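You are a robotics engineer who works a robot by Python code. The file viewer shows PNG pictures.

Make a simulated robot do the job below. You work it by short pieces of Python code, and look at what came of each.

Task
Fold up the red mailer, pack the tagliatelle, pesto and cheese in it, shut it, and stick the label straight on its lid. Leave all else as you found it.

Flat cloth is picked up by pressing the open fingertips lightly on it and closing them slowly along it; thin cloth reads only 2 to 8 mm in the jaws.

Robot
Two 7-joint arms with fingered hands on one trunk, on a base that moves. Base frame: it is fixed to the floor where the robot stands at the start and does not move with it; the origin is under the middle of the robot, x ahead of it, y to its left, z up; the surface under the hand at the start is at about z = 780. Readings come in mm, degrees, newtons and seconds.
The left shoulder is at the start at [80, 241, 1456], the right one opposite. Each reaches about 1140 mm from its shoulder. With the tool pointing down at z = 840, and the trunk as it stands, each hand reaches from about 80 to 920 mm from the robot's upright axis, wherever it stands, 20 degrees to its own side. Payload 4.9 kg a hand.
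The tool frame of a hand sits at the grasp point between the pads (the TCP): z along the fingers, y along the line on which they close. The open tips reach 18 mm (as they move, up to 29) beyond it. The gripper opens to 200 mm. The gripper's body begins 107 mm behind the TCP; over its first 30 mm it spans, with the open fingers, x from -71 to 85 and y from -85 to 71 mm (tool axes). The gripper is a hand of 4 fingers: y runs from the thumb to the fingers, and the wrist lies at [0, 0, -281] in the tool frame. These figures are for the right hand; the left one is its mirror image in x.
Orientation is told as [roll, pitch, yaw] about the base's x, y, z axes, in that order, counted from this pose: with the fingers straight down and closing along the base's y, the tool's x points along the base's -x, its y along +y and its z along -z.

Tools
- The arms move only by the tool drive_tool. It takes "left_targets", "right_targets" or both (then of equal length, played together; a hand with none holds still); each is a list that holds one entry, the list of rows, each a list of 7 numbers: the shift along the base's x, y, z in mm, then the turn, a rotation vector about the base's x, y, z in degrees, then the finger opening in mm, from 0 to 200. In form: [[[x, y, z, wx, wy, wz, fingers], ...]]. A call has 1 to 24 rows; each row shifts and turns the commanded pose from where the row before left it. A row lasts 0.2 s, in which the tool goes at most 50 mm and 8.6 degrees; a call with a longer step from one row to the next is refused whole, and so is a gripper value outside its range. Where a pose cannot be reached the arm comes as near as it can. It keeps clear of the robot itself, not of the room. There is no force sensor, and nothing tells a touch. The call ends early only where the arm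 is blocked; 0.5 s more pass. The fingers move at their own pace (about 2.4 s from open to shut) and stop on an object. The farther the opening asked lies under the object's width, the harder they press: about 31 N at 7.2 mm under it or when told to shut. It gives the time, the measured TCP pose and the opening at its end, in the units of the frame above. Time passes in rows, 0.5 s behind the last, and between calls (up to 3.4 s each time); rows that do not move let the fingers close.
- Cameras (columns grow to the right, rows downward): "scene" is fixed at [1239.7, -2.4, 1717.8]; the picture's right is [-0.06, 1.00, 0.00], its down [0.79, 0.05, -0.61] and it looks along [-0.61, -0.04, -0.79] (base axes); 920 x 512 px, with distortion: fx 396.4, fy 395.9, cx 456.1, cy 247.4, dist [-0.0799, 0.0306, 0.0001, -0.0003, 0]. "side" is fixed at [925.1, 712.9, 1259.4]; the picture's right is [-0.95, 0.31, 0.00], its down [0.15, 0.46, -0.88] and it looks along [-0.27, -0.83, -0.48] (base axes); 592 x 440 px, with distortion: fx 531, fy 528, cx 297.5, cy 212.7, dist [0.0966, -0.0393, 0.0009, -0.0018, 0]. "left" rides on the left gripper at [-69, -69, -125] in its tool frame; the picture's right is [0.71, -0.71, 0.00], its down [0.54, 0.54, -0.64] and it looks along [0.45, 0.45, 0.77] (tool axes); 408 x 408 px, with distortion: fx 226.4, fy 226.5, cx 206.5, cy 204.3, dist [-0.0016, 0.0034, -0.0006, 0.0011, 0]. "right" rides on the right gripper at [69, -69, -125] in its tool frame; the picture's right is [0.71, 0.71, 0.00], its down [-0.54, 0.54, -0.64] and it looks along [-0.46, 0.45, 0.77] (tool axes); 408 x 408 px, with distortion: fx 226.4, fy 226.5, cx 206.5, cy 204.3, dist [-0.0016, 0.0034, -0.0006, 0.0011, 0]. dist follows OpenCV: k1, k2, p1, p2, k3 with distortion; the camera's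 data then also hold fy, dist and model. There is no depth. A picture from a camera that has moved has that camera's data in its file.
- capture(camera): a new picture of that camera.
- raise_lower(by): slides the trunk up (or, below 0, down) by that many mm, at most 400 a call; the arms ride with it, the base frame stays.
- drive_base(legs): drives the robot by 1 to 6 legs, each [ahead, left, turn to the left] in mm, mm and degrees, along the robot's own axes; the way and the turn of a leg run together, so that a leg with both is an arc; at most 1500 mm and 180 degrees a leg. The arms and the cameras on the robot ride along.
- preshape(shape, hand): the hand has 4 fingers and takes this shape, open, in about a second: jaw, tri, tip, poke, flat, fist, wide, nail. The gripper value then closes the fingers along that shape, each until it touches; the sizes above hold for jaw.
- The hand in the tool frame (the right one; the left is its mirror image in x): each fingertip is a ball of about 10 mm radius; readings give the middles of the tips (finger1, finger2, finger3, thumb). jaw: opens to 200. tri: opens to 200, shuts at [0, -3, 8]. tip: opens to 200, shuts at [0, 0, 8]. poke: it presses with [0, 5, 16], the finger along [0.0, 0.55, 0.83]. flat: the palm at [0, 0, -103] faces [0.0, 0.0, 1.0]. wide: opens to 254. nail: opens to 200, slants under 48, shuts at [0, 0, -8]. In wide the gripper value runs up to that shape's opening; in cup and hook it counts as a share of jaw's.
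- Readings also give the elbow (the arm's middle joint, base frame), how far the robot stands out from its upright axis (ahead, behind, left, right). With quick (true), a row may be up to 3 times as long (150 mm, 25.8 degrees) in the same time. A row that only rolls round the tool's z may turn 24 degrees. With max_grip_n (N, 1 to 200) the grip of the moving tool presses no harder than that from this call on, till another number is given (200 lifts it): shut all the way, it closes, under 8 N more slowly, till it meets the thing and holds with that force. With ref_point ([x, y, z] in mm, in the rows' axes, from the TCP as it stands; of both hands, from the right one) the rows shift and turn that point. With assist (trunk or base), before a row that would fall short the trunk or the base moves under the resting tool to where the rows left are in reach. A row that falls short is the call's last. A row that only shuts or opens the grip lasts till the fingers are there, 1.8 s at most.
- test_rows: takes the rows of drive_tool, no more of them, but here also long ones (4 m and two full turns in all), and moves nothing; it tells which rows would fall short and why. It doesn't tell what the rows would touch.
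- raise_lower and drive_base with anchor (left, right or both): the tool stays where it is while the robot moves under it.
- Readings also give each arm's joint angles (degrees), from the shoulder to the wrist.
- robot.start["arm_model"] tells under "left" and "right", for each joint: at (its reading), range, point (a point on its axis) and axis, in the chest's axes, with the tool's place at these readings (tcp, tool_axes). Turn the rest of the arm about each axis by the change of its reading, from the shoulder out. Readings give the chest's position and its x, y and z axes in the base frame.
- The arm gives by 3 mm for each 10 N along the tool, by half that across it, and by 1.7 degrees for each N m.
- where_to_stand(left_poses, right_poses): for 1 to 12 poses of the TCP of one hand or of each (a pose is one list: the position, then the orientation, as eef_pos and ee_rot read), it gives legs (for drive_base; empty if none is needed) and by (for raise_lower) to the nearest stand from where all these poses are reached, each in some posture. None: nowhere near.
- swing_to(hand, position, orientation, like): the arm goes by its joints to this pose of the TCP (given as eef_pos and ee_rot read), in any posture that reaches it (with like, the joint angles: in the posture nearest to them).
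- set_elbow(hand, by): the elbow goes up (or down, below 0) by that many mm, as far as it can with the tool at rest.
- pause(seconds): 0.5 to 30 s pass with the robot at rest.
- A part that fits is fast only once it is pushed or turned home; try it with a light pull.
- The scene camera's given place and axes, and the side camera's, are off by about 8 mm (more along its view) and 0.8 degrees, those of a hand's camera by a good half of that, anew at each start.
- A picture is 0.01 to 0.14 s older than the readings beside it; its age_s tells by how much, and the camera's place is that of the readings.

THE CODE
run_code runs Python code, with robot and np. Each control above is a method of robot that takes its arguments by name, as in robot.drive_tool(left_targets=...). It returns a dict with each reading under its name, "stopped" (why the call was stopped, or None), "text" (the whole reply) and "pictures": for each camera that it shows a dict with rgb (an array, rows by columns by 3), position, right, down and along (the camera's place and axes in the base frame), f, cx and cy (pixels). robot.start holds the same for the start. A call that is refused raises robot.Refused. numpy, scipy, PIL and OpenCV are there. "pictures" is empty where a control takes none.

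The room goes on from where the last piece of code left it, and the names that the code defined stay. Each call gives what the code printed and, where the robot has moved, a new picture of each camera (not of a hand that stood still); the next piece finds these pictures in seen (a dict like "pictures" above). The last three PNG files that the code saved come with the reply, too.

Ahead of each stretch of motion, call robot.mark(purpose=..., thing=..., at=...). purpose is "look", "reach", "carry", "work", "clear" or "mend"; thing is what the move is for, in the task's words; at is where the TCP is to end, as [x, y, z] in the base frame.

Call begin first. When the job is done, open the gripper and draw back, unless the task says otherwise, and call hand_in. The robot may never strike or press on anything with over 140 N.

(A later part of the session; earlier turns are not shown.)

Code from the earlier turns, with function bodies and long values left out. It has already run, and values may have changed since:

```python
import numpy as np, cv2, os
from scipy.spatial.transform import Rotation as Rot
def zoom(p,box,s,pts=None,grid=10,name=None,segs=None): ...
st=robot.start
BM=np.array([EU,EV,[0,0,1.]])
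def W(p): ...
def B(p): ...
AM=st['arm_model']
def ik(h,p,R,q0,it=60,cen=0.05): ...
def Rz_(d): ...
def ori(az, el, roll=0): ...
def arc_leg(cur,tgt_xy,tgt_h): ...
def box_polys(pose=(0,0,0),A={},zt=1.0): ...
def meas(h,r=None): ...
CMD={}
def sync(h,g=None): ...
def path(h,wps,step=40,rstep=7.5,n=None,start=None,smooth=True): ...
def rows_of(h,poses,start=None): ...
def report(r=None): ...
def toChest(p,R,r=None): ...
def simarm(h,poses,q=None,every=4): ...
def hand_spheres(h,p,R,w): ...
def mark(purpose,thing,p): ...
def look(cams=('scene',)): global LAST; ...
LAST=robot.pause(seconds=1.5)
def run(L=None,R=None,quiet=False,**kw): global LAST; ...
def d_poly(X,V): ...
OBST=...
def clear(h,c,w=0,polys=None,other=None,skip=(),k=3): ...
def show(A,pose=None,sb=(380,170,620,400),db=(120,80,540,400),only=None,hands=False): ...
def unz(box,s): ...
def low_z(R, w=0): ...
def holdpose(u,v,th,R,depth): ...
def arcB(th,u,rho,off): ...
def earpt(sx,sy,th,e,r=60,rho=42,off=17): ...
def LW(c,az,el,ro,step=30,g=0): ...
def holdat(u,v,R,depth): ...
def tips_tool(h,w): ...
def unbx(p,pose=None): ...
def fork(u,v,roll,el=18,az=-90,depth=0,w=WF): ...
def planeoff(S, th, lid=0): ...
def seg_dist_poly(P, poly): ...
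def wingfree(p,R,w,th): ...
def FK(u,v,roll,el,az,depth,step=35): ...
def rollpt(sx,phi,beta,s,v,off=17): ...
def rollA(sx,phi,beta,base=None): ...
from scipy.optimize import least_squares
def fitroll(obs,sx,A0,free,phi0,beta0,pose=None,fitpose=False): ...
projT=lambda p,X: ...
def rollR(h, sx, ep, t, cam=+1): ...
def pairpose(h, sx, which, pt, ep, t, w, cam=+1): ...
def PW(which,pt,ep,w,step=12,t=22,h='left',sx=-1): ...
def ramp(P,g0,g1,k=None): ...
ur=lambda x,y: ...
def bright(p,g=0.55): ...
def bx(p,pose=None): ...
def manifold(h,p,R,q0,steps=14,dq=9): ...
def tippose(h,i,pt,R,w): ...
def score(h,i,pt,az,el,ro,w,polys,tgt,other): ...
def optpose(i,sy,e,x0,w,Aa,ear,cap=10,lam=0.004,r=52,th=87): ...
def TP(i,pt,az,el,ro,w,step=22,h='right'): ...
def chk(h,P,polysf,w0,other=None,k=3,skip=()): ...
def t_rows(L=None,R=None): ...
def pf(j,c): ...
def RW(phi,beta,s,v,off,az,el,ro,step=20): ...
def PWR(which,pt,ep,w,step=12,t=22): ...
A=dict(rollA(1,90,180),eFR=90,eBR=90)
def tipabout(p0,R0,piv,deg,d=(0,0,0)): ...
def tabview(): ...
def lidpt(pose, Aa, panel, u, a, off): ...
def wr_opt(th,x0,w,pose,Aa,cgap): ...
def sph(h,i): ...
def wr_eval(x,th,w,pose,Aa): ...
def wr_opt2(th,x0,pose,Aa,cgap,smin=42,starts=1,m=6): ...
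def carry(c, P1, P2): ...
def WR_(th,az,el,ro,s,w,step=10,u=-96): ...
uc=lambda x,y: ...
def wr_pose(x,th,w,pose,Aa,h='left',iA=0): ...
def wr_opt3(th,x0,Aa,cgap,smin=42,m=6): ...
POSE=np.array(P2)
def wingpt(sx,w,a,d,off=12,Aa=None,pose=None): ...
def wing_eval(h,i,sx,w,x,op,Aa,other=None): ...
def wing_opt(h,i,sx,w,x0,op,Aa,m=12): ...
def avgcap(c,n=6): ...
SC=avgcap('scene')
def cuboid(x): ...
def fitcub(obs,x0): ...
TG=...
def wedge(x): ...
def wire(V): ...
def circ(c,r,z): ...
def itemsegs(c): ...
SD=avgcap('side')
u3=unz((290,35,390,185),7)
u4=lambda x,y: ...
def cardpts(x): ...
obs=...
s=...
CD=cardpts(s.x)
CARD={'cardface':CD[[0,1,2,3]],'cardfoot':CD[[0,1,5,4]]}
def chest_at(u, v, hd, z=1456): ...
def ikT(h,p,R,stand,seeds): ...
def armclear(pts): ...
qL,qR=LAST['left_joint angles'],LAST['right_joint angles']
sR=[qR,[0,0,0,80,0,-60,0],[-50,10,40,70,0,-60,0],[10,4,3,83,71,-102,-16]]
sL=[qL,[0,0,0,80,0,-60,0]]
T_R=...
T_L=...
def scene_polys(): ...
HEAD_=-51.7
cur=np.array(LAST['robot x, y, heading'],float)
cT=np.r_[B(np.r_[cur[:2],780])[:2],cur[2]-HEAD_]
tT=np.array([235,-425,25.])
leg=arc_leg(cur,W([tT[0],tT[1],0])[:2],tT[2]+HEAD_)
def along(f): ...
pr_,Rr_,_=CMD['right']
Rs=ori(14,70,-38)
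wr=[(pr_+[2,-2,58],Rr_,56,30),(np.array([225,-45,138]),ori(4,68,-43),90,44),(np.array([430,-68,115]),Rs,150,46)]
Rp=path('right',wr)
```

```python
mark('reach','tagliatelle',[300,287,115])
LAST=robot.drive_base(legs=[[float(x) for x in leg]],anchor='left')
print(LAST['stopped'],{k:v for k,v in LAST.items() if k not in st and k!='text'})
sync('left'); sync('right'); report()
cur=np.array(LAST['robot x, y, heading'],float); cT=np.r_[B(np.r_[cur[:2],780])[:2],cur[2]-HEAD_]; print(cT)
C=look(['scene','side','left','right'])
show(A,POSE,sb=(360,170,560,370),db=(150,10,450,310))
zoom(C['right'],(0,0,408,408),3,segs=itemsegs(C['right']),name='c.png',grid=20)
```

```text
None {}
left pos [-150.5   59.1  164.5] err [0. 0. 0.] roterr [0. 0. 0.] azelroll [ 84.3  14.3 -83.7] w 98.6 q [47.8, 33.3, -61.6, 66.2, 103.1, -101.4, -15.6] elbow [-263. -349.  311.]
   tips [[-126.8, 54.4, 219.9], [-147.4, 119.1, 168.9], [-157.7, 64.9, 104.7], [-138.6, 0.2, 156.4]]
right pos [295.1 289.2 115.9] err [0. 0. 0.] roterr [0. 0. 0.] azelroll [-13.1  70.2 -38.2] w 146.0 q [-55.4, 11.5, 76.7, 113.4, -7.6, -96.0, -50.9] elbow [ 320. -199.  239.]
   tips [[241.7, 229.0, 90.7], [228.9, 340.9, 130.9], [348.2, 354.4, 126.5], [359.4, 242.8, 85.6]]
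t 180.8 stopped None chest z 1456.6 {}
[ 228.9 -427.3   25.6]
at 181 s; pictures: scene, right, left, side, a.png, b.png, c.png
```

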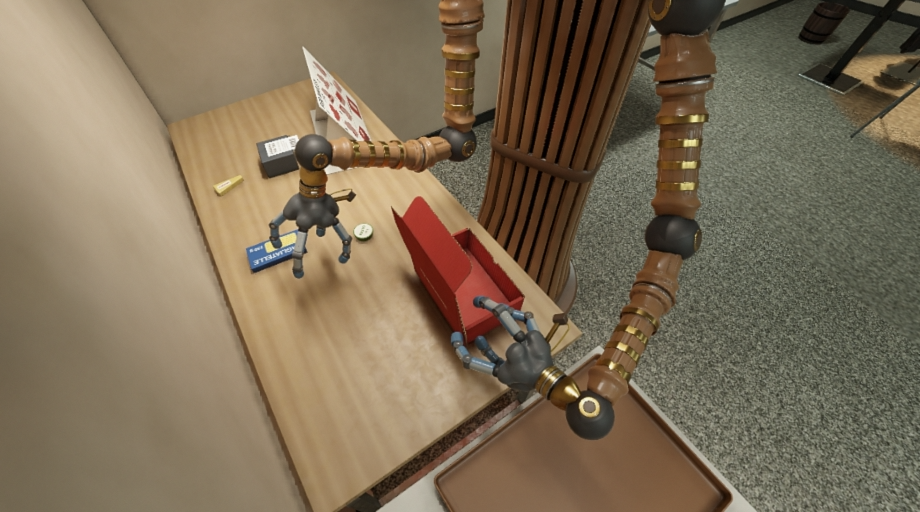

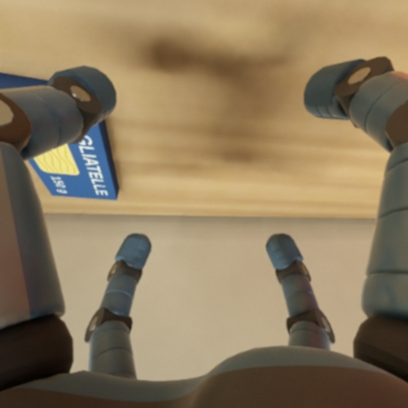

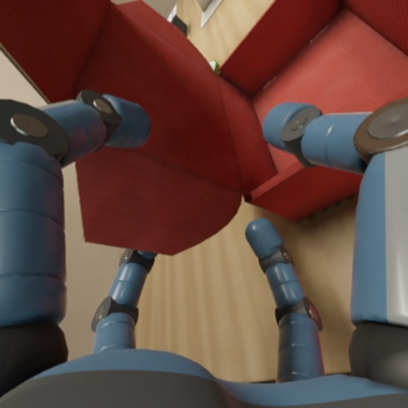

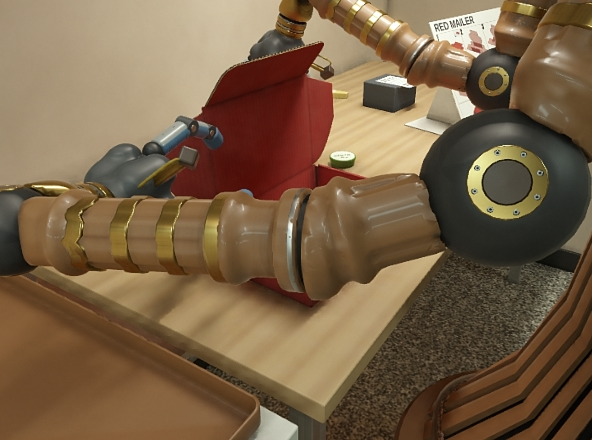

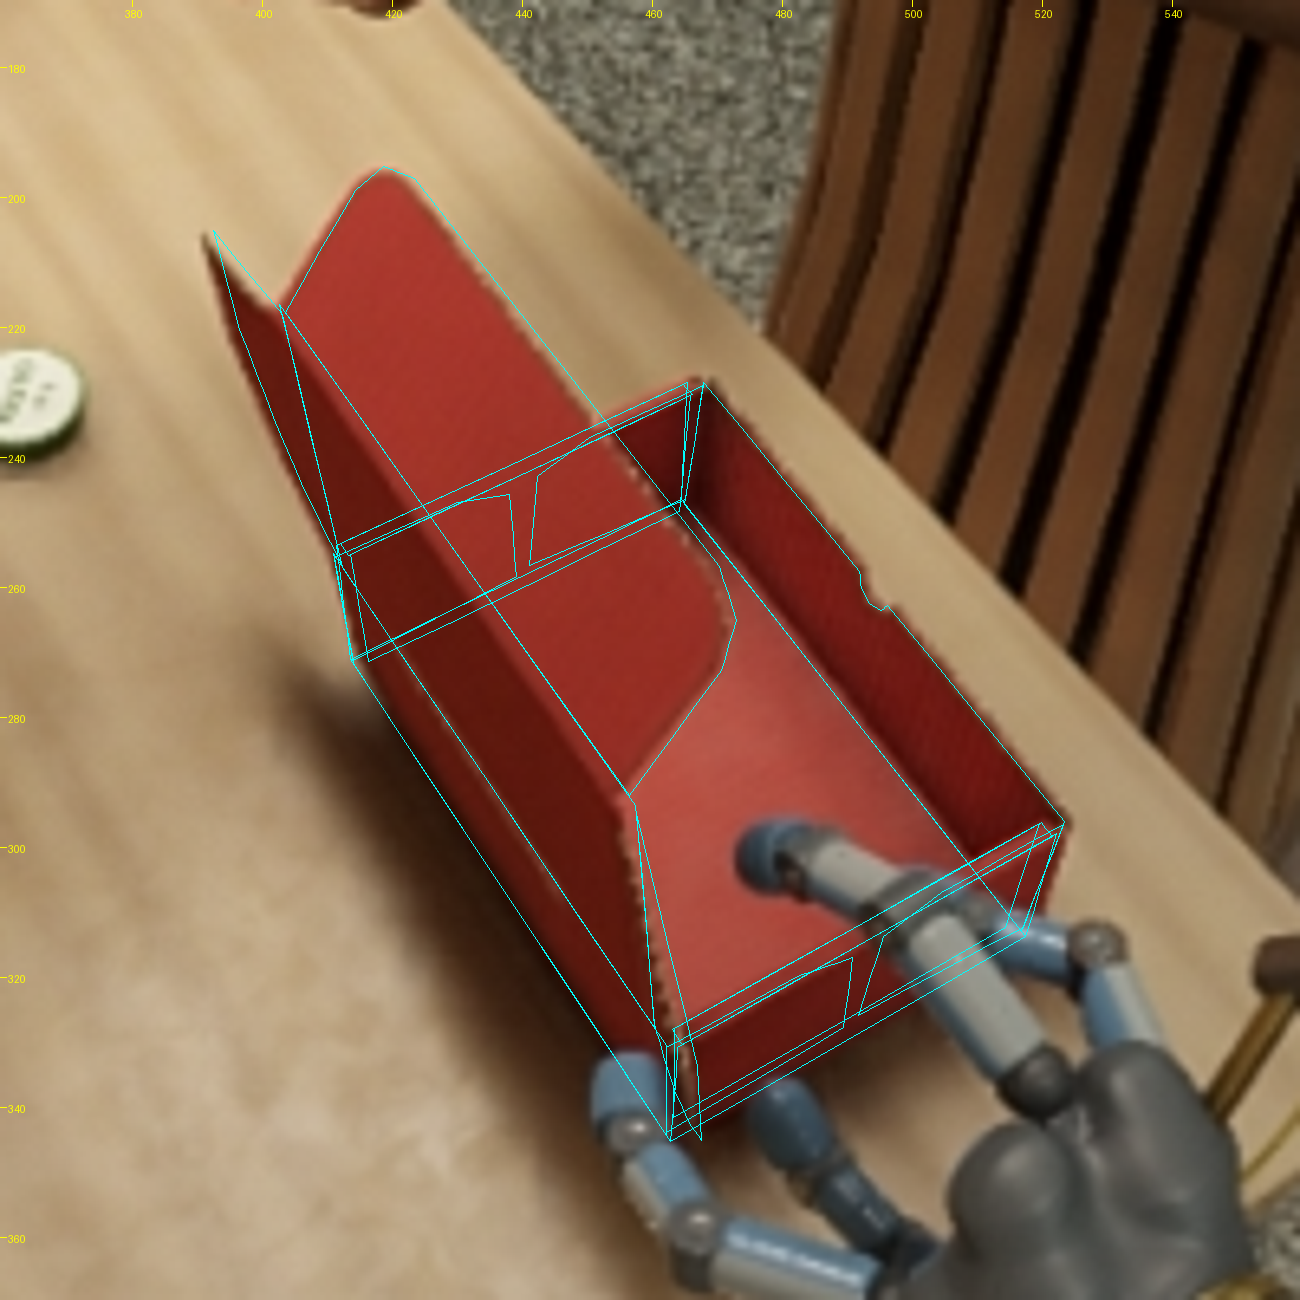

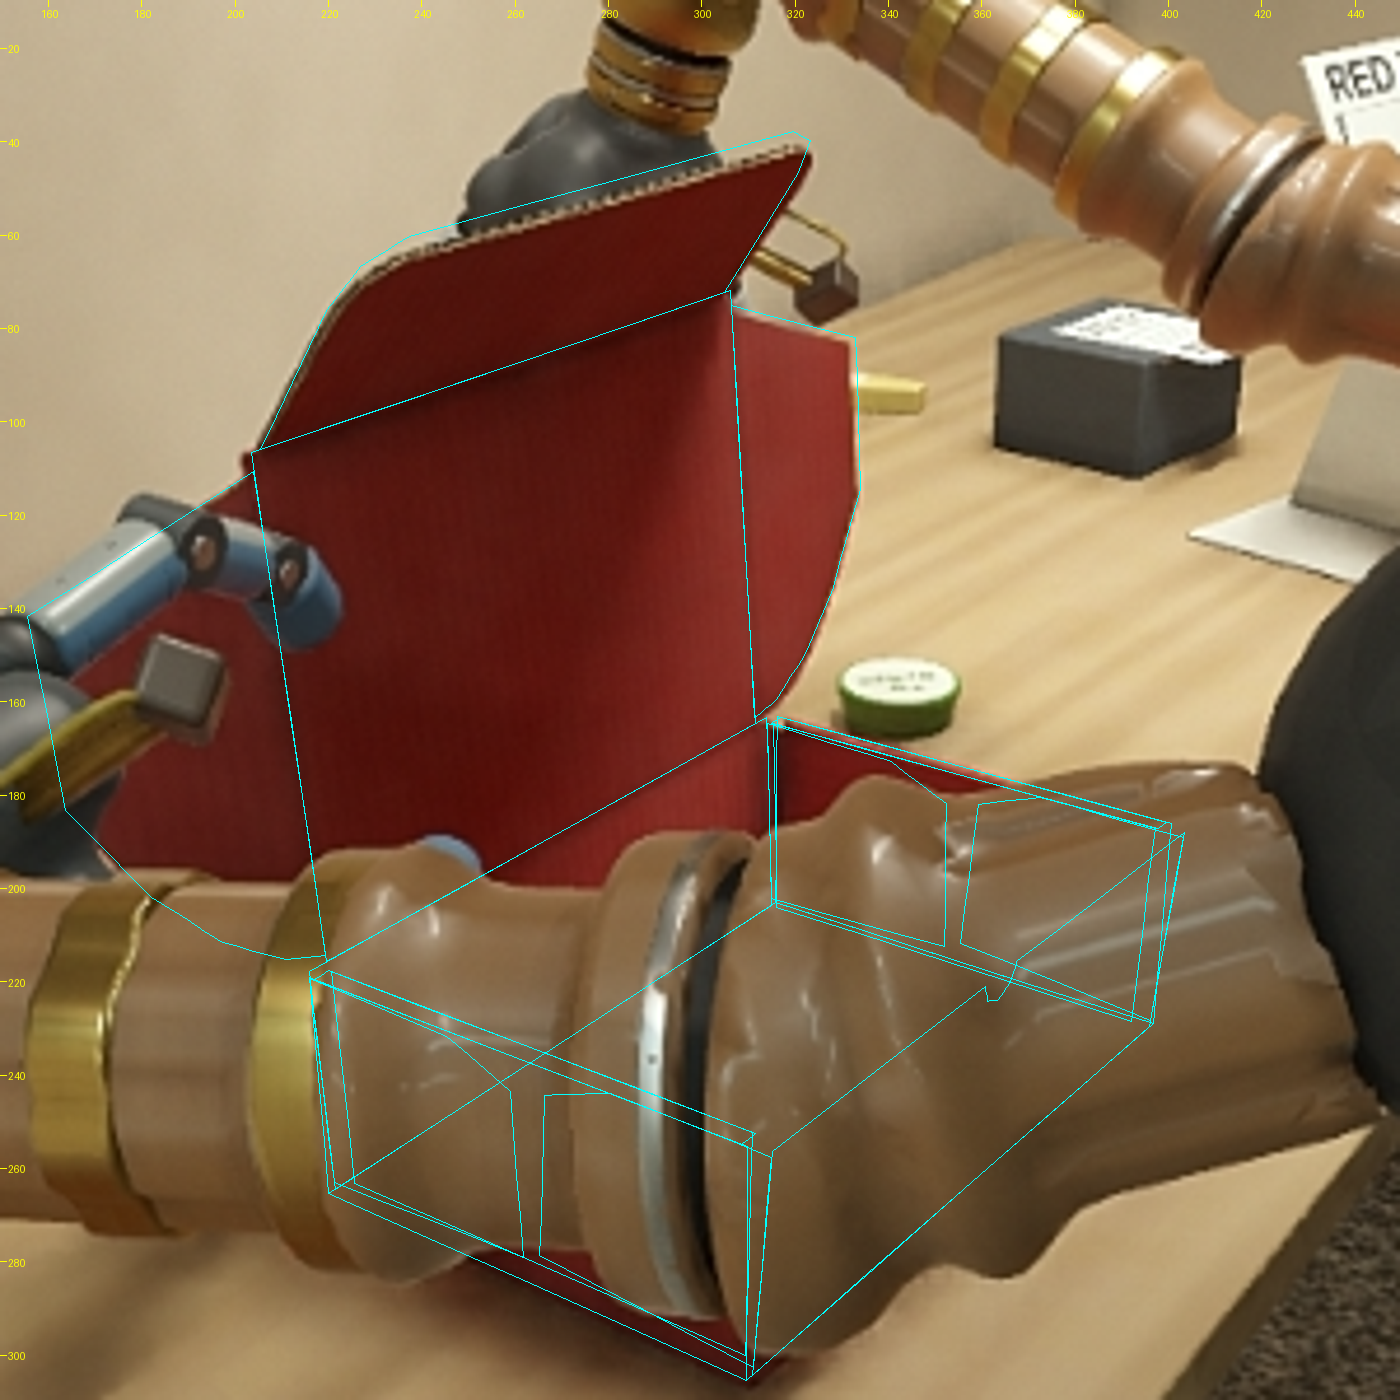

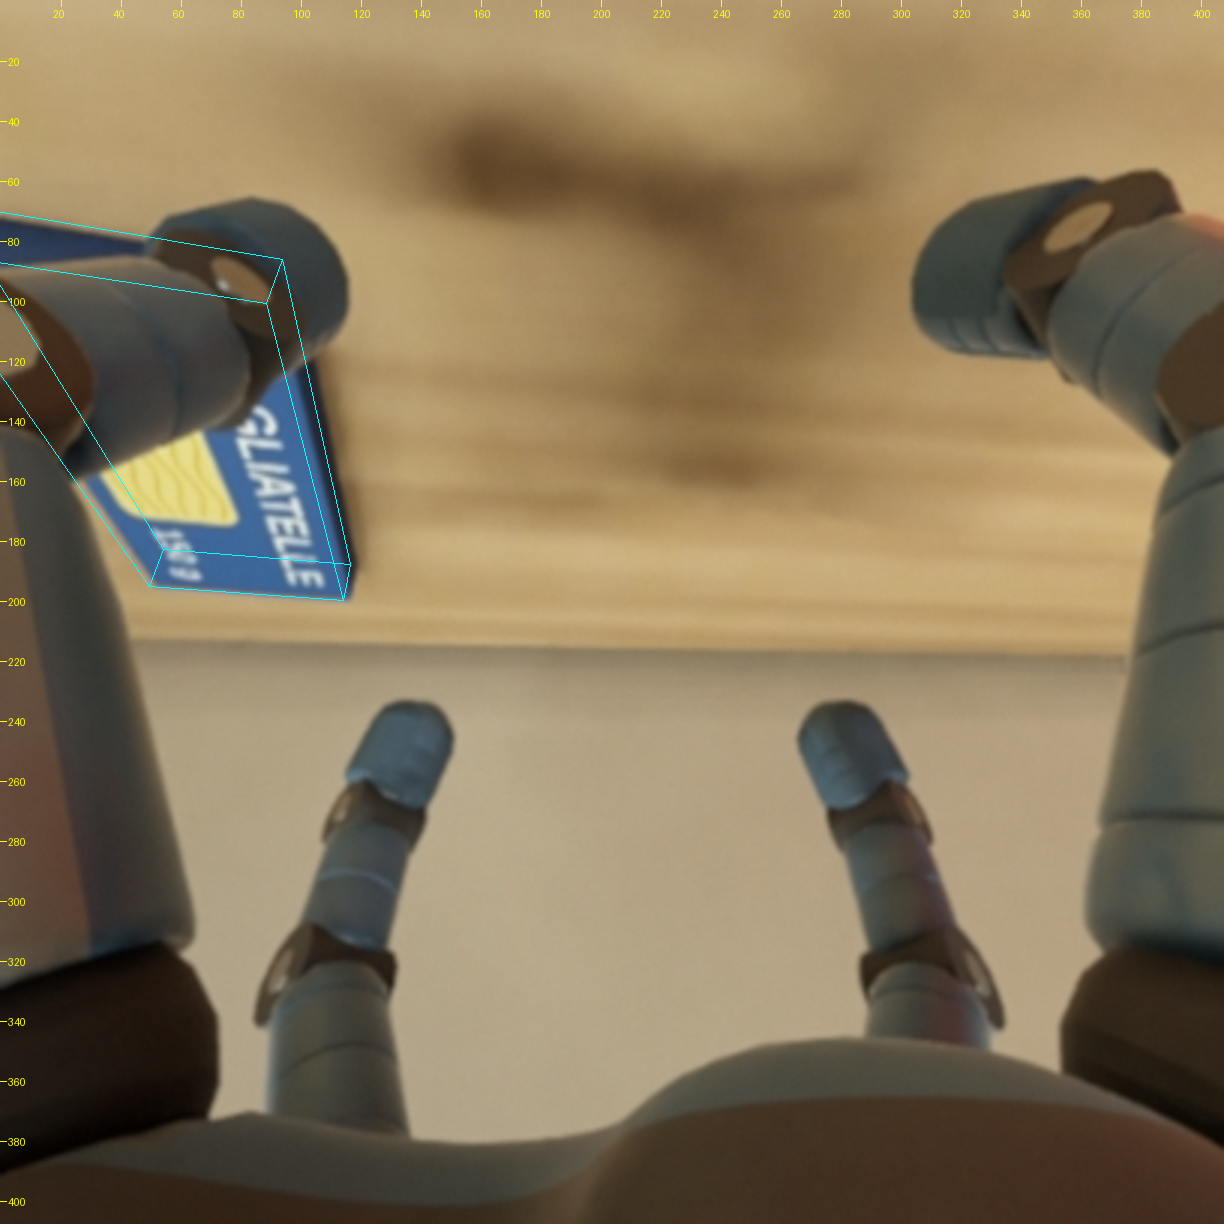

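```python
Rt=ori(5.6,90,-45); pt_=np.array([TG[0]-0.5,TG[1],21.])
wr=[(np.array([395,352,92]),ori(0,84,-44),152,40),(pt_+[0,0,32],Rt,152,28)]
Rp=path('right',wr); chk('right',Rp,scene_polys(),146,k=2,skip=('trunk',)); t_rows(R=Rp)
mark('reach','tagliatelle',pt_)
run(None,Rp)
C=look(['scene','side','right'])
zoom(C['right'],(0,0,408,408),3,segs=itemsegs(C['right']),name='c.png',grid=20)
```

```text
0 [329, 312, 112] 152 [('tagl', 59), ('table', 76)]
1 [358, 332, 105] 152 [('tagl', 53), ('table', 73)]
2 [384, 347, 97] 152 [('tagl', 48), ('table', 69)]
3 [405, 357, 86] 152 [('tagl', 42), ('table', 63)]
4 [423, 365, 71] 152 [('tagl', 29), ('table', 50)]
5 [438, 369, 53] 152 [('tagl', 14), ('table', 34)]
6 rows: every row is in reach
left pos [-149.2   58.   163.4] err [ 1.3 -1.1 -1.1] roterr [0.1 0.1 0.3] azelroll [ 84.   14.3 -83.6] w 98.6 q [47.9, 33.3, -61.6, 66.4, 103.0, -101.5, -15.5] elbow [-265. -352.  313.]
   tips [[-125.5, 53.3, 218.8], [-146.4, 117.9, 167.9], [-156.5, 63.9, 103.6], [-137.1, -0.8, 155.2]]
right pos [439.6 367.6  54.5] err [ 1.8 -1.3  1.5] roterr [-0.1  0.  -0.1] azelroll [-174.3   89.9  135. ] w 150.1 q [-11.9, 34.6, 63.8, 81.9, -30.8, -97.5, -65.6] elbow [277. -18. 318.]
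   tips [[373.8, 313.4, 46.5], [385.6, 433.1, 46.4], [505.1, 420.8, 47.0], [494.4, 301.0, 47.3]]
t 182.6 stopped None chest z 1455.5 {"right joints allow a turn about the tool's z of": [260.0, -120.0]}
at 183 s; pictures: scene, right, side, c.png
```

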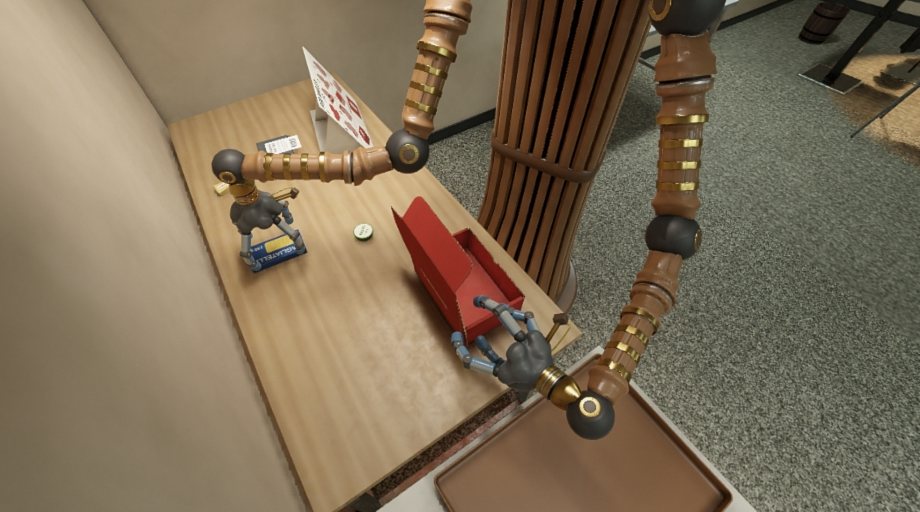

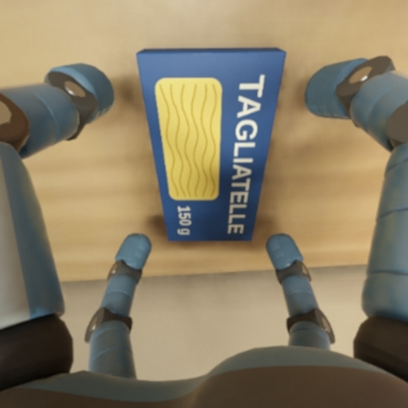

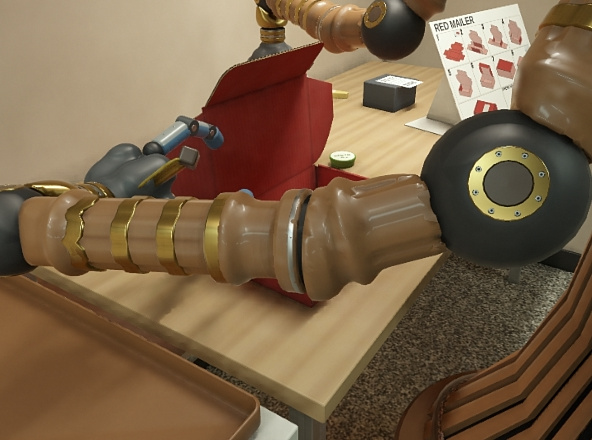

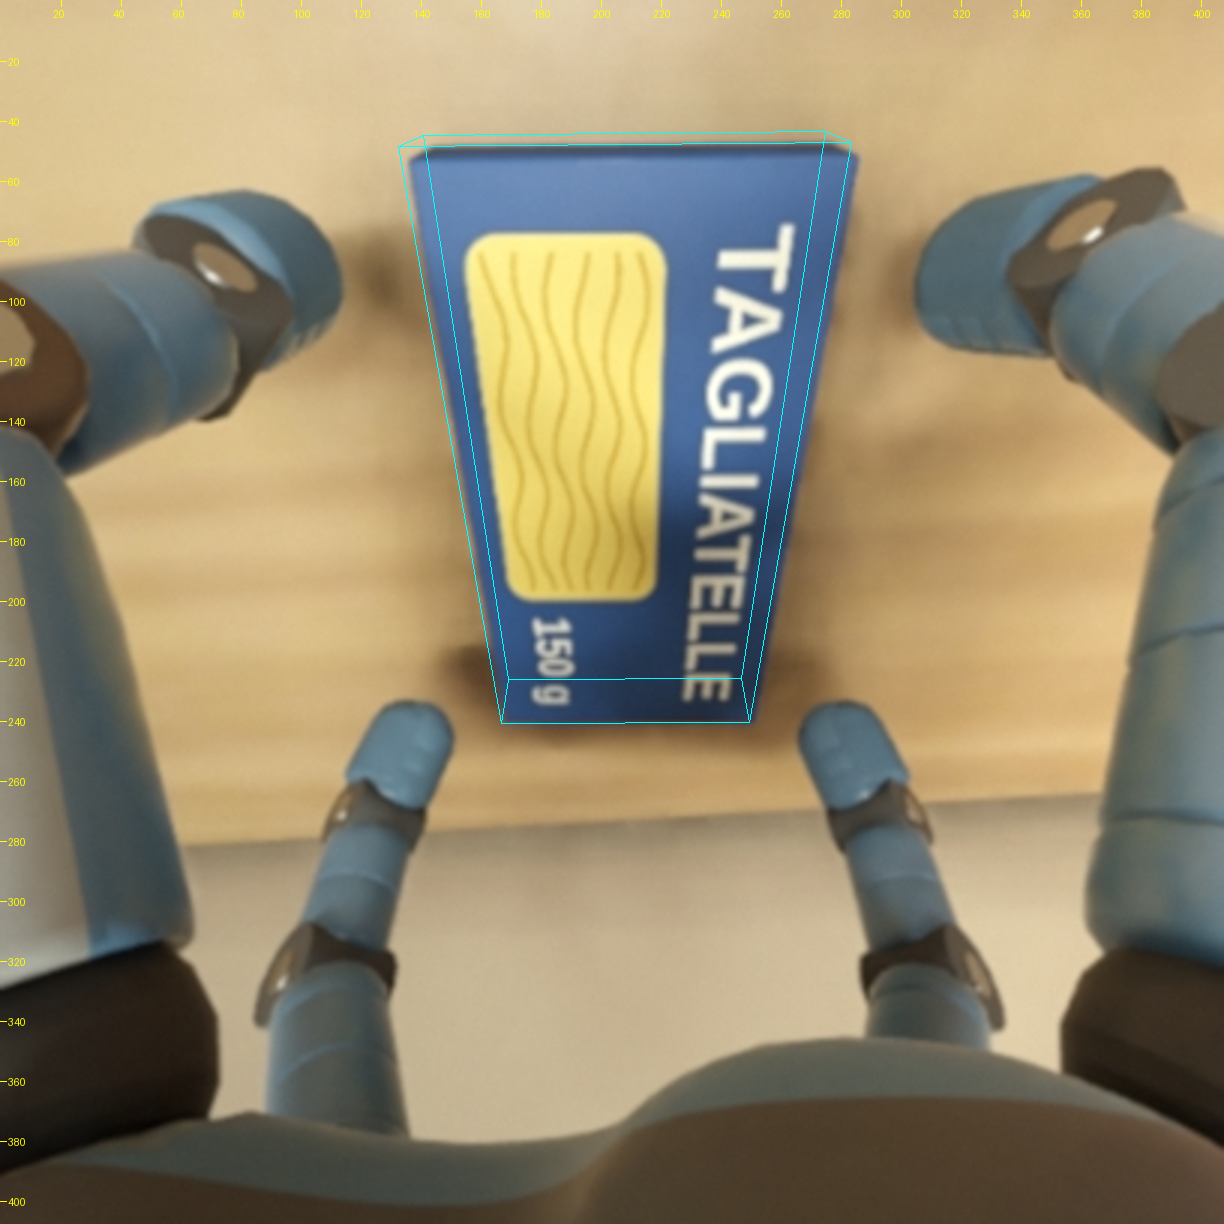

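```python
sync('right'); pt_=np.array([436.8,370,20.5])
Rp=[(pt_+[0,0,18],Rt,150),(pt_+[0,0,5],Rt,146),(pt_,Rt,140),(pt_,Rt,100)]
run(None,Rp,max_grip_n=14)
print(LAST['right_fingertips'])
C=look(['scene','right'])
```

```text
left pos [-149.1   58.1  163.4] err [ 1.4 -1.  -1.1] roterr [0.1 0.1 0.2] azelroll [ 84.1  14.4 -83.6] w 98.6 q [47.8, 33.3, -61.6, 66.3, 103.0, -101.5, -15.5] elbow [-263. -349.  312.]
   tips [[-125.3, 53.5, 218.8], [-146.2, 118.1, 167.8], [-156.4, 64.0, 103.6], [-137.0, -0.7, 155.3]]
right pos [436.  368.8  19.7] err [-0.8 -1.2 -0.8] roterr [-0.1  0.  -0.1] azelroll [-174.3   89.9  135. ] w 114.9 q [-11.4, 33.6, 63.8, 77.7, -29.7, -93.4, -63.9] elbow [284. -24. 311.]
   tips [[382.4, 330.6, 11.8], [391.8, 415.8, 12.4], [490.0, 408.2, 12.4], [478.7, 316.5, 12.4]]
t 184.4 stopped None chest z 1455.5 {"right joints allow a turn about the tool's z of": [260.0, -120.0]}
[[65.7, 4.4, 8.0], [4.4, 64.4, 7.2], [-66.7, -3.7, 7.2], [0.1, -67.5, 7.4]]
at 184 s; pictures: scene, right, side
```

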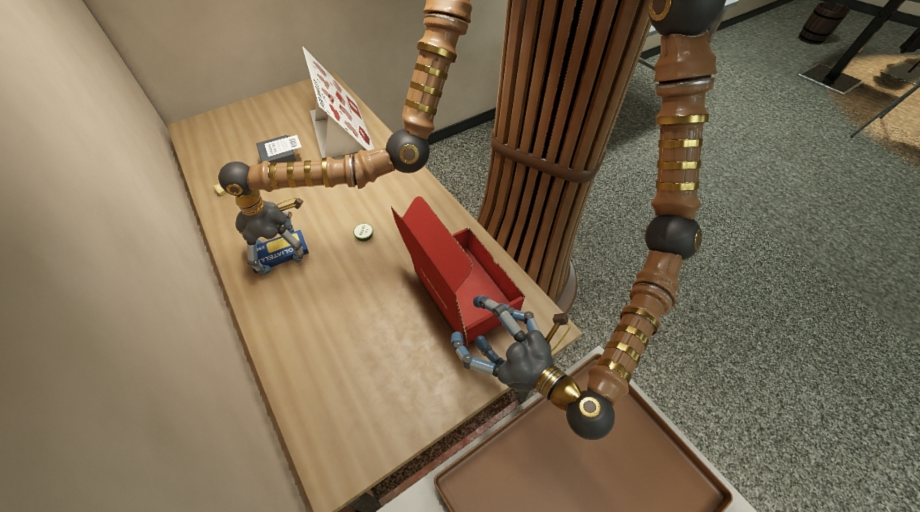

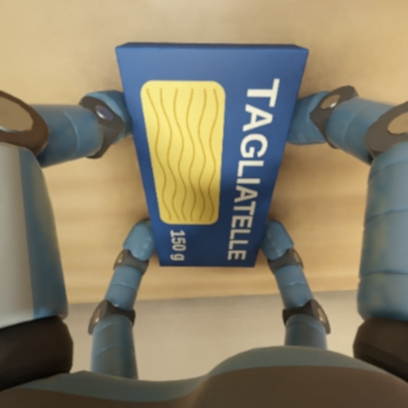

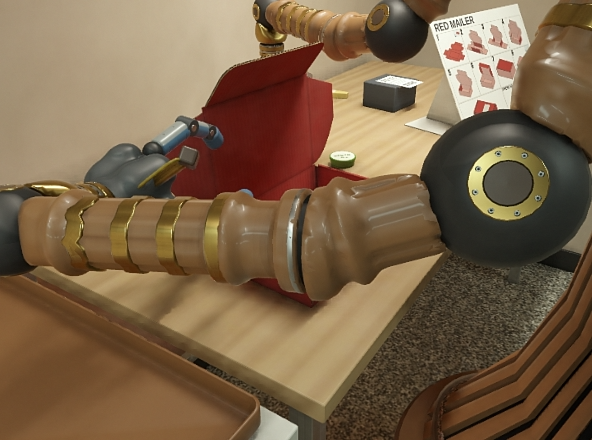

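```python
def tiltR(R,deg,towards):
    # lean the wrist toward the table direction 'towards' (degrees from +u, counter-clockwise)
    a=np.radians(towards); return Rot.from_rotvec(np.radians(deg)*np.array([-np.sin(a),np.cos(a),0])).as_matrix()@R
def held(c,pts,c0): return (pts-c0[0])@c0[1]@c[1].T+c[0]
def densify(V,n=6):
    E=[(0,1),(1,2),(2,3),(3,0),(4,5),(5,6),(6,7),(7,4)]; return np.concatenate([np.linspace(V[a],V[b],n) for a,b in E])
def simclear(h,P,w,itempts=None,c0=None,polys=None,q=None,every=1,other=None):
    q=LAST[h+'_joint angles'] if q is None else q; CA=np.array(LAST['chest axes']); polys=polys or scene_polys()
    for j,c in enumerate(P):
        q,ep,er,pts=ik(h,*toChest(c[0],c[1]),q,it=12,cen=0.1); pts=B(pts@CA+LAST['chest position'])
        if j%every and j<len(P)-1: continue
        X=np.concatenate([np.linspace(pts[0],pts[3],10),np.linspace(pts[3],pts[5],10)]); ac=min((round(d_poly(X,V).min()-60),k) for k,V in polys.items())
        ic=''
        if itempts is not None:
            Y=held(c,itempts,c0); ic=min([(round(d_poly(Y,V).min()-1.5),k) for k,V in polys.items()]+[(round(Y[:,2].min()),'z')])
        print(j,c[0].round().astype(int).tolist(),clear(h,c,w if w is not None else c[2],polys,other,('trunk',)+tuple(GONE),2),'item',ic,'arm',ac,q.round().astype(int).tolist(),round(ep),pts[3].round().astype(int).tolist())
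    return q
GONE=['tagl']
TG[:2]=436.5,369.5
c0=meas('right'); TGP=densify(cuboid(TG)); SLh=hand_spheres('left',*meas('left'),99)
sync('right')
yaw=90+POSE[2]+5.6
Rpl=tiltR(Rz_(yaw)@Rt,2.5,-90); ppl=bx([0,-2,19.7+2.5+2.5])
wr=[(pt_+[0,-6,40],Rt,100,22),(np.array([405,235,112]),tiltR(Rz_(0.25*yaw)@Rt,9,-85),100,42),(np.array([345,40,132]),tiltR(Rz_(0.62*yaw)@Rt,19,-72),100,42),(np.array([205,-36,138]),tiltR(Rz_(0.92*yaw)@Rt,17,-48),100,40),(np.array([60,-26,132]),tiltR(Rz_(yaw)@Rt,11,-42),100,36),(ppl+[4,-2,68],tiltR(Rz_(yaw)@Rt,6,-55),100,26),(ppl+[0,0,22],Rpl,100,20)]
Rp=path('right',wr); simclear('right',Rp,115,TGP,c0,other=SLh); t_rows(R=Rp)
```

```text
0 [437, 367, 42] [('table', 23), ('wall', 98)] item (22, 'z') arm (65, 'tuck') [-15, 41, 75, 79, -39, -92, -71] 0 [245, 0, 344]
1 [437, 364, 61] [('table', 42), ('wall', 102)] item (41, 'z') arm (47, 'tuck') [-18, 48, 85, 82, -47, -89, -77] 0 [212, 17, 377]
2 [433, 344, 78] [('table', 57), ('wall', 129)] item (55, 'z') arm (41, 'tuck') [-23, 51, 92, 90, -49, -87, -88] 0 [177, 6, 393]
3 [423, 305, 94] [('table', 71), ('pesto', 107)] item (67, 'z') arm (41, 'tuck') [-31, 53, 98, 101, -48, -87, -100] 0 [141, -23, 400]
4 [411, 259, 107] [('pesto', 79), ('table', 81)] item (76, 'z') arm (46, 'tuck') [-39, 53, 104, 111, -45, -87, -110] 0 [113, -63, 398]
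5 [401, 219, 114] [('pesto', 68), ('table', 86)] item (80, 'z') arm (58, 'tuck') [-46, 51, 109, 119, -40, -89, -117] 0 [99, -108, 387]
6 [392, 179, 120] [('pesto', 71), ('table', 89)] item (82, 'z') arm (82, 'tuck') [-55, 49, 114, 125, -34, -91, -122] 0 [96, -160, 369]
7 [382, 137, 124] [('pesto', 75), ('table', 91)] item (84, 'z') arm (115, 'tuck') [-65, 47, 121, 132, -28, -93, -126] 0 [99, -218, 354]
8 [371, 97, 128] [('wR', 60), ('table', 92)] item (84, 'z') arm (146, 'tuck') [-73, 48, 128, 137, -22, -93, -132] 0 [96, -269, 356]
9 [357, 62, 130] [('wR', 50), ('table', 92)] item (56, 'wR') arm (171, 'tuck') [-79, 51, 135, 141, -18, -91, -139] 0 [85, -310, 372]
10 [341, 35, 132] [('wR', 55), ('table', 93)] item (40, 'wR') arm (190, 'tuck') [-85, 54, 140, 144, -14, -89, -145] 0 [80, -347, 387]
11 [314, 10, 134] [('wR', 67), ('table', 95)] item (33, 'wR') arm (196, 'tuck') [-91, 56, 142, 146, -14, -88, -148] 0 [81, -386, 401]
12 [279, -13, 136] [('wR', 26), ('R', 70)] item (11, 'wR') arm (188, 'tuck') [-96, 60, 142, 146, -15, -86, -151] 0 [82, -425, 423]
13 [241, -30, 138] [('wR', 21), ('R', 46)] item (33, 'wR') arm (171, 'tuck') [-100, 63, 141, 146, -18, -83, -153] 0 [81, -453, 446]
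14 [205, -36, 138] [('wR', 36), ('bR', 37)] item (37, 'R') arm (151, 'tuck') [-102, 65, 137, 144, -22, -82, -156] 0 [81, -467, 459]
15 [170, -35, 138] [('lid', 39), ('wR', 41)] item (29, 'bR') arm (126, 'tuck') [-101, 68, 133, 141, -28, -79, -154] 0 [71, -470, 479]
16 [132, -33, 137] [('bR', 25), ('R', 25)] item (22, 'bR') arm (104, 'tuck') [-101, 70, 129, 137, -34, -76, -153] 0 [60, -469, 497]
17 [96, -30, 135] [('bR', 17), ('iR', 17)] item (17, 'bR') arm (87, 'tuck') [-100, 71, 126, 133, -40, -74, -150] 0 [51, -465, 511]
18 [67, -27, 133] [('iR', 30), ('bR', 30)] item (10, 'bR') arm (78, 'tuck') [-99, 72, 123, 129, -44, -73, -148] 0 [45, -459, 518]
19 [45, -24, 125] [('tuck', 31), ('lid', 33)] item (22, 'bR') arm (68, 'tuck') [-97, 73, 121, 125, -49, -71, -146] 0 [38, -450, 523]
20 [27, -20, 104] [('F', 26), ('lid', 29)] item (37, 'bR') arm (50, 'tuck') [-96, 72, 121, 119, -53, -69, -142] 0 [34, -439, 518]
21 [21, -18, 84] [('F', 21), ('lid', 25)] item (41, 'iR') arm (34, 'tuck') [-95, 71, 121, 115, -55, -69, -139] 0 [34, -430, 507]
22 [19, -17, 66] [('F', 19), ('tuck', 22)] item (39, 'base') arm (21, 'tuck') [-94, 69, 121, 112, -56, -69, -136] 0 [37, -422, 493]
23 [18, -17, 47] [('tuck', 13), ('F', 17)] item (22, 'base') arm (12, 'tuck') [-93, 67, 120, 108, -56, -69, -134] 0 [41, -414, 479]
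24 rows: every row is in reach
at 184 s; pictures: scene, side
```

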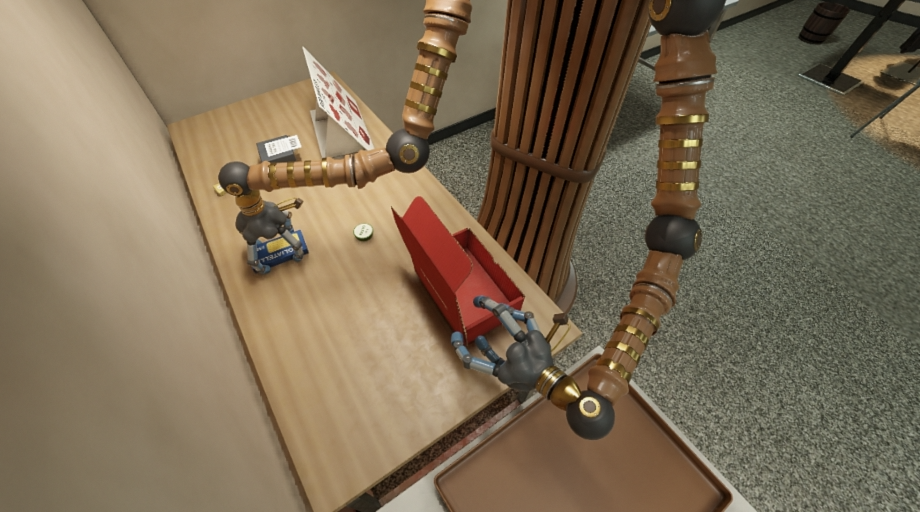

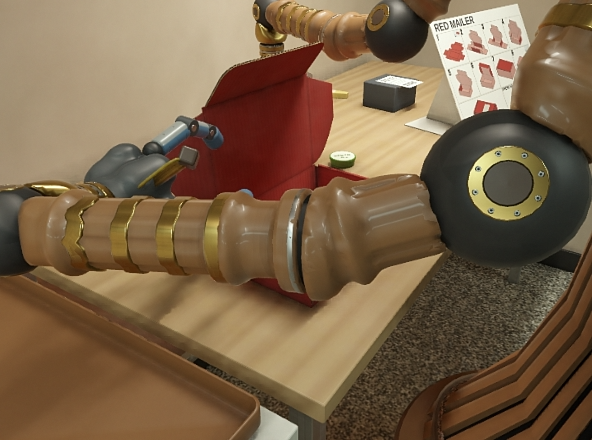

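```python
yaw=-90+POSE[2]+5.6
Rpl=tiltR(Rz_(yaw)@Rt,2.5,-90); ppl=bx([8,-2,19.7+2.5+2.5])
def mk(t1,t2,t3,t4):
    wr=[(pt_+[0,-8,32],tiltR(Rz_(0.05*yaw)@Rt,4,-90),100,22),(np.array([415,235,100]),tiltR(Rz_(0.35*yaw)@Rt,t1,-88),100,42),(np.array([360,30,132]),tiltR(Rz_(0.72*yaw)@Rt,t2,-75),100,42),(np.array([215,-44,142]),tiltR(Rz_(0.95*yaw)@Rt,t3,-50),100,40),(np.array([66,-28,136]),tiltR(Rz_(yaw)@Rt,t4,-42),100,36),(ppl+[4,-2,68],tiltR(Rz_(yaw)@Rt,7,-55),100,26),(ppl+[0,0,22],Rpl,100,20)]
    return path('right',wr)
Rp=mk(16,26,21,13); q_=simclear('right',Rp,115,TGP,c0,other=SLh); t_rows(R=Rp)
```

```text
0 [437, 366, 42] [('table', 21), ('wall', 100)] item (18, 'z') arm (68, 'tuck') [-17, 39, 75, 82, -36, -91, -67] 0 [246, -15, 333]
1 [436, 357, 59] [('table', 35), ('wall', 108)] item (31, 'z') arm (44, 'tuck') [-22, 43, 85, 88, -40, -88, -70] 0 [210, -15, 352]
2 [433, 332, 73] [('table', 45), ('wall', 131)] item (40, 'z') arm (36, 'tuck') [-28, 47, 94, 97, -40, -86, -69] 0 [174, -29, 367]
3 [426, 295, 85] [('table', 54), ('pesto', 101)] item (48, 'z') arm (39, 'tuck') [-35, 49, 102, 106, -38, -85, -68] 0 [141, -56, 375]
4 [419, 255, 95] [('table', 61), ('pesto', 70)] item (54, 'z') arm (50, 'tuck') [-43, 50, 108, 114, -34, -85, -64] 0 [117, -95, 375]
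5 [412, 218, 104] [('pesto', 56), ('table', 66)] item (60, 'z') arm (68, 'tuck') [-49, 50, 114, 121, -30, -85, -60] 0 [101, -131, 374]
6 [404, 177, 111] [('pesto', 56), ('table', 72)] item (67, 'z') arm (92, 'tuck') [-55, 51, 120, 128, -25, -87, -56] 0 [88, -163, 376]
7 [395, 133, 118] [('pesto', 62), ('table', 78)] item (74, 'z') arm (117, 'tuck') [-60, 53, 128, 134, -20, -87, -53] 0 [71, -195, 387]
8 [385, 91, 124] [('wR', 76), ('table', 83)] item (81, 'z') arm (144, 'tuck') [-64, 57, 135, 139, -15, -86, -52] 0 [50, -218, 411]
9 [372, 54, 129] [('wR', 66), ('table', 88)] item (69, 'wR') arm (170, 'tuck') [-67, 61, 143, 143, -8, -85, -50] 0 [33, -243, 433]
10 [357, 26, 133] [('wR', 59), ('table', 92)] item (61, 'wR') arm (198, 'tuck') [-74, 62, 147, 146, -3, -83, -41] 9 [32, -295, 438]
11 [331, 1, 136] [('wR', 47), ('table', 97)] item (53, 'wR') arm (207, 'tuck') [-82, 64, 147, 147, -4, -83, -30] 20 [36, -345, 447]
12 [294, -21, 139] [('wR', 43), ('lid', 96)] item (58, 'wR') arm (204, 'tuck') [-91, 65, 147, 147, -6, -81, -16] 21 [52, -409, 455]
13 [254, -37, 141] [('wR', 52), ('bR', 63)] item (45, 'R') arm (194, 'tuck') [-95, 69, 147, 147, -10, -79, -7] 9 [50, -438, 482]
14 [216, -44, 142] [('bR', 40), ('R', 40)] item (40, 'R') arm (179, 'tuck') [-96, 72, 144, 147, -14, -77, 0] 0 [45, -448, 503]
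15 [180, -43, 142] [('bR', 37), ('iR', 37)] item (32, 'R') arm (151, 'tuck') [-96, 75, 139, 144, -21, -73, 4] 0 [35, -451, 530]
16 [141, -39, 141] [('R', 35), ('bR', 35)] item (24, 'R') arm (124, 'tuck') [-95, 78, 135, 140, -29, -69, 9] 0 [25, -448, 556]
17 [104, -34, 139] [('bR', 18), ('R', 18)] item (17, 'R') arm (101, 'tuck') [-94, 80, 131, 136, -36, -66, 14] 0 [17, -443, 573]
18 [74, -29, 137] [('iR', 26), ('bR', 26)] item (11, 'R') arm (86, 'tuck') [-93, 81, 129, 131, -42, -65, 20] 0 [12, -436, 580]
19 [52, -25, 129] [('F', 33), ('tuck', 34)] item (15, 'bR') arm (75, 'tuck') [-93, 81, 127, 127, -47, -63, 25] 0 [10, -431, 579]
20 [35, -21, 106] [('F', 26), ('lid', 29)] item (28, 'bR') arm (55, 'tuck') [-92, 78, 125, 121, -52, -63, 31] 0 [13, -425, 559]
21 [29, -19, 85] [('F', 20), ('lid', 26)] item (32, 'bR') arm (37, 'tuck') [-92, 75, 124, 117, -55, -64, 36] 0 [17, -420, 538]
22 [27, -18, 66] [('F', 18), ('lid', 23)] item (34, 'iR') arm (23, 'tuck') [-92, 72, 124, 113, -56, -65, 39] 0 [22, -414, 518]
23 [26, -17, 47] [('tuck', 13), ('F', 17)] item (23, 'base') arm (11, 'tuck') [-91, 70, 123, 109, -57, -66, 43] 0 [28, -407, 498]
24 rows: right hand would fall short: row 12, 13, 14 (row 12: joint 4 at its end (1 is at the shoulder); short by 9.0 mm and 1.0 degrees; another posture of the arm reaches the last pose; with assist the robot looks for a place from which the rows are in reach)
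at 184 s; pictures: scene, side
```

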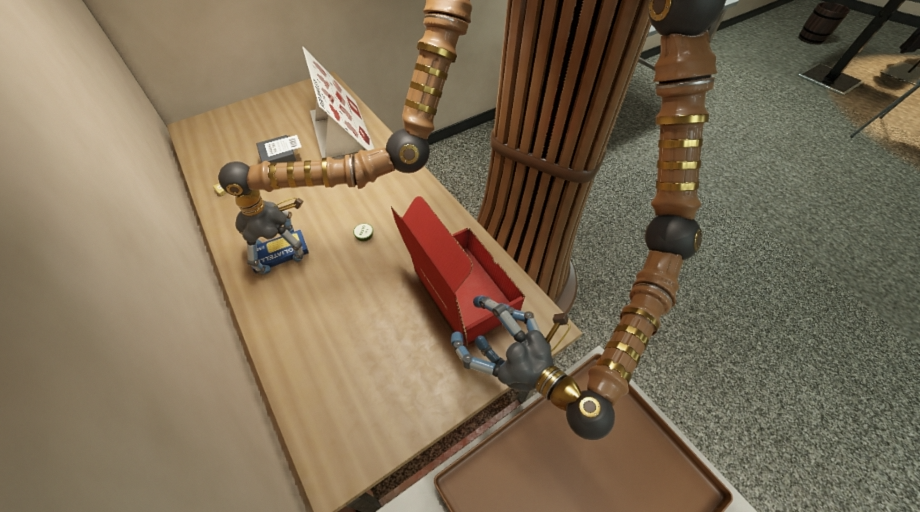

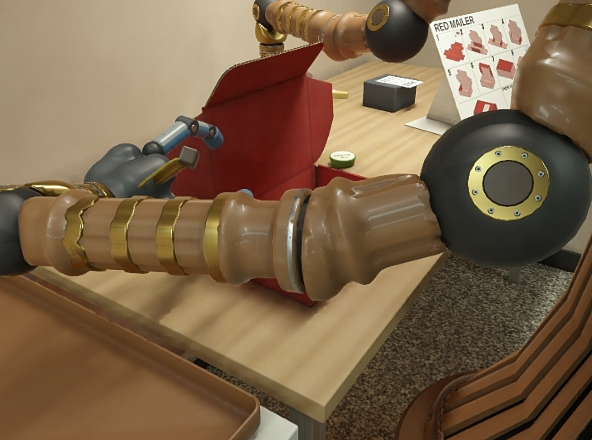

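```python
r_=robot.test_rows(right_targets=[rows_of('right',Rp[:10])]); print({k:v for k,v in r_.items() if k!='pictures'})
st0=(np.array([295.1,289.2,115.9]),ori(-13.1,70.2,-38.2),150)
Pq=path('right',[(np.array([395,352,92]),ori(0,84,-44),152,40),(np.array([437.8,369,53]),Rt,152,28)],start=st0)
CA=np.array(LAST['chest axes'])
for cen in(0,0.02,0.05,0.1):
    q=np.array([-55.4,11.5,76.7,113.4,-7.6,-96.0,-50.9])
    for c in Pq: q,ep,er,pts=ik('right',*toChest(c[0],c[1]),q,it=12,cen=cen)
    print(cen,q.round(),B(pts[3]@CA+LAST['chest position']).round())
print('real -11.9, 34.6, 63.8, 81.9, -30.8, -97.5, -65.6  elbow 277 -18 318')
manifold('right',*meas('right'),LAST['right_joint angles'],steps=9,dq=14)
```

```text
{'stopped': None, 'text': 'every row is in reach\nright fingertips at the last pose, as now bent (base frame): [[507.0, -255.0, 916.0], [468.0, -332.0, 923.0], [385.0, -298.0, 884.0], [427.0, -216.0, 876.0]]', 'every row is in reach': '', 'right fingertips at the last pose, as now bent (base frame)': [[507.0, -255.0, 916.0], [468.0, -332.0, 923.0], [385.0, -298.0, 884.0], [427.0, -216.0, 876.0]]}
0 [-12.  35.  64.  81. -31. -97. -65.] [276. -13. 321.]
0.02 [-16.  43.  78.  81. -42. -91. -73.] [235.   8. 355.]
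0.05 [-17.  50.  88.  81. -50. -86. -78.] [207.  29. 391.]
0.1 [-17.  55.  93.  81. -55. -82. -81.] [195.  43. 416.]
real -11.9, 34.6, 63.8, 81.9, -30.8, -97.5, -65.6  elbow 277 -18 318
(array([ 70.,  40., -75.,  76.,  39., -89., -14.]), array([590., -13., 341.]))
(array([ 65.,  33., -62.,  76.,  29., -93., -20.]), array([551., -29., 313.]))
(array([ 58.,  28., -47.,  76.,  20., -96., -27.]), array([513., -38., 295.]))
(array([ 49.,  25., -31.,  76.,  13., -98., -32.]), array([478., -43., 284.]))
(array([ 38.,  23., -15.,  76.,   6., -99., -37.]), array([447., -45., 279.]))
(array([ 27.,  22.,   1.,  76.,  -0., -99., -42.]), array([418., -44., 278.]))
(array([ 16.,  23.,  17.,  76.,  -7., -99., -46.]), array([389., -42., 280.]))
(array([  6.,  25.,  33.,  76., -13., -98., -52.]), array([358., -38., 285.]))
(array([ -3.,  29.,  48.,  76., -21., -96., -57.]), array([323., -30., 296.]))
(array([-11.,  34.,  63.,  76., -30., -93., -64.]), 'start')
(array([-15.,  41.,  77.,  76., -40., -88., -70.]), array([247.,   3., 345.]))
(array([-16.,  50.,  89.,  76., -50., -82., -77.]), array([215.,  29., 386.]))
(array([-15.,  59., 101.,  76., -61., -74., -82.]), array([195.,  60., 437.]))
(array([-12.,  68., 113.,  76., -72., -64., -87.]), array([192.,  94., 492.]))
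(array([ -7.,  76., 124.,  76., -83., -54., -89.]), array([207., 125., 545.]))
(array([ -2.,  83., 135.,  76., -94., -45., -90.]), array([237., 153., 593.]))
(array([   5.,   89.,  146.,   76., -107.,  -36.,  -87.]), array([277., 173., 630.]))
(array([   6.,   89.,  147.,   76., -108.,  -35.,  -87.]), array([280., 174., 632.]))
(array([   6.,   89.,  147.,   76., -108.,  -35.,  -87.]), array([280., 174., 632.]))
at 184 s; pictures: scene, side
```

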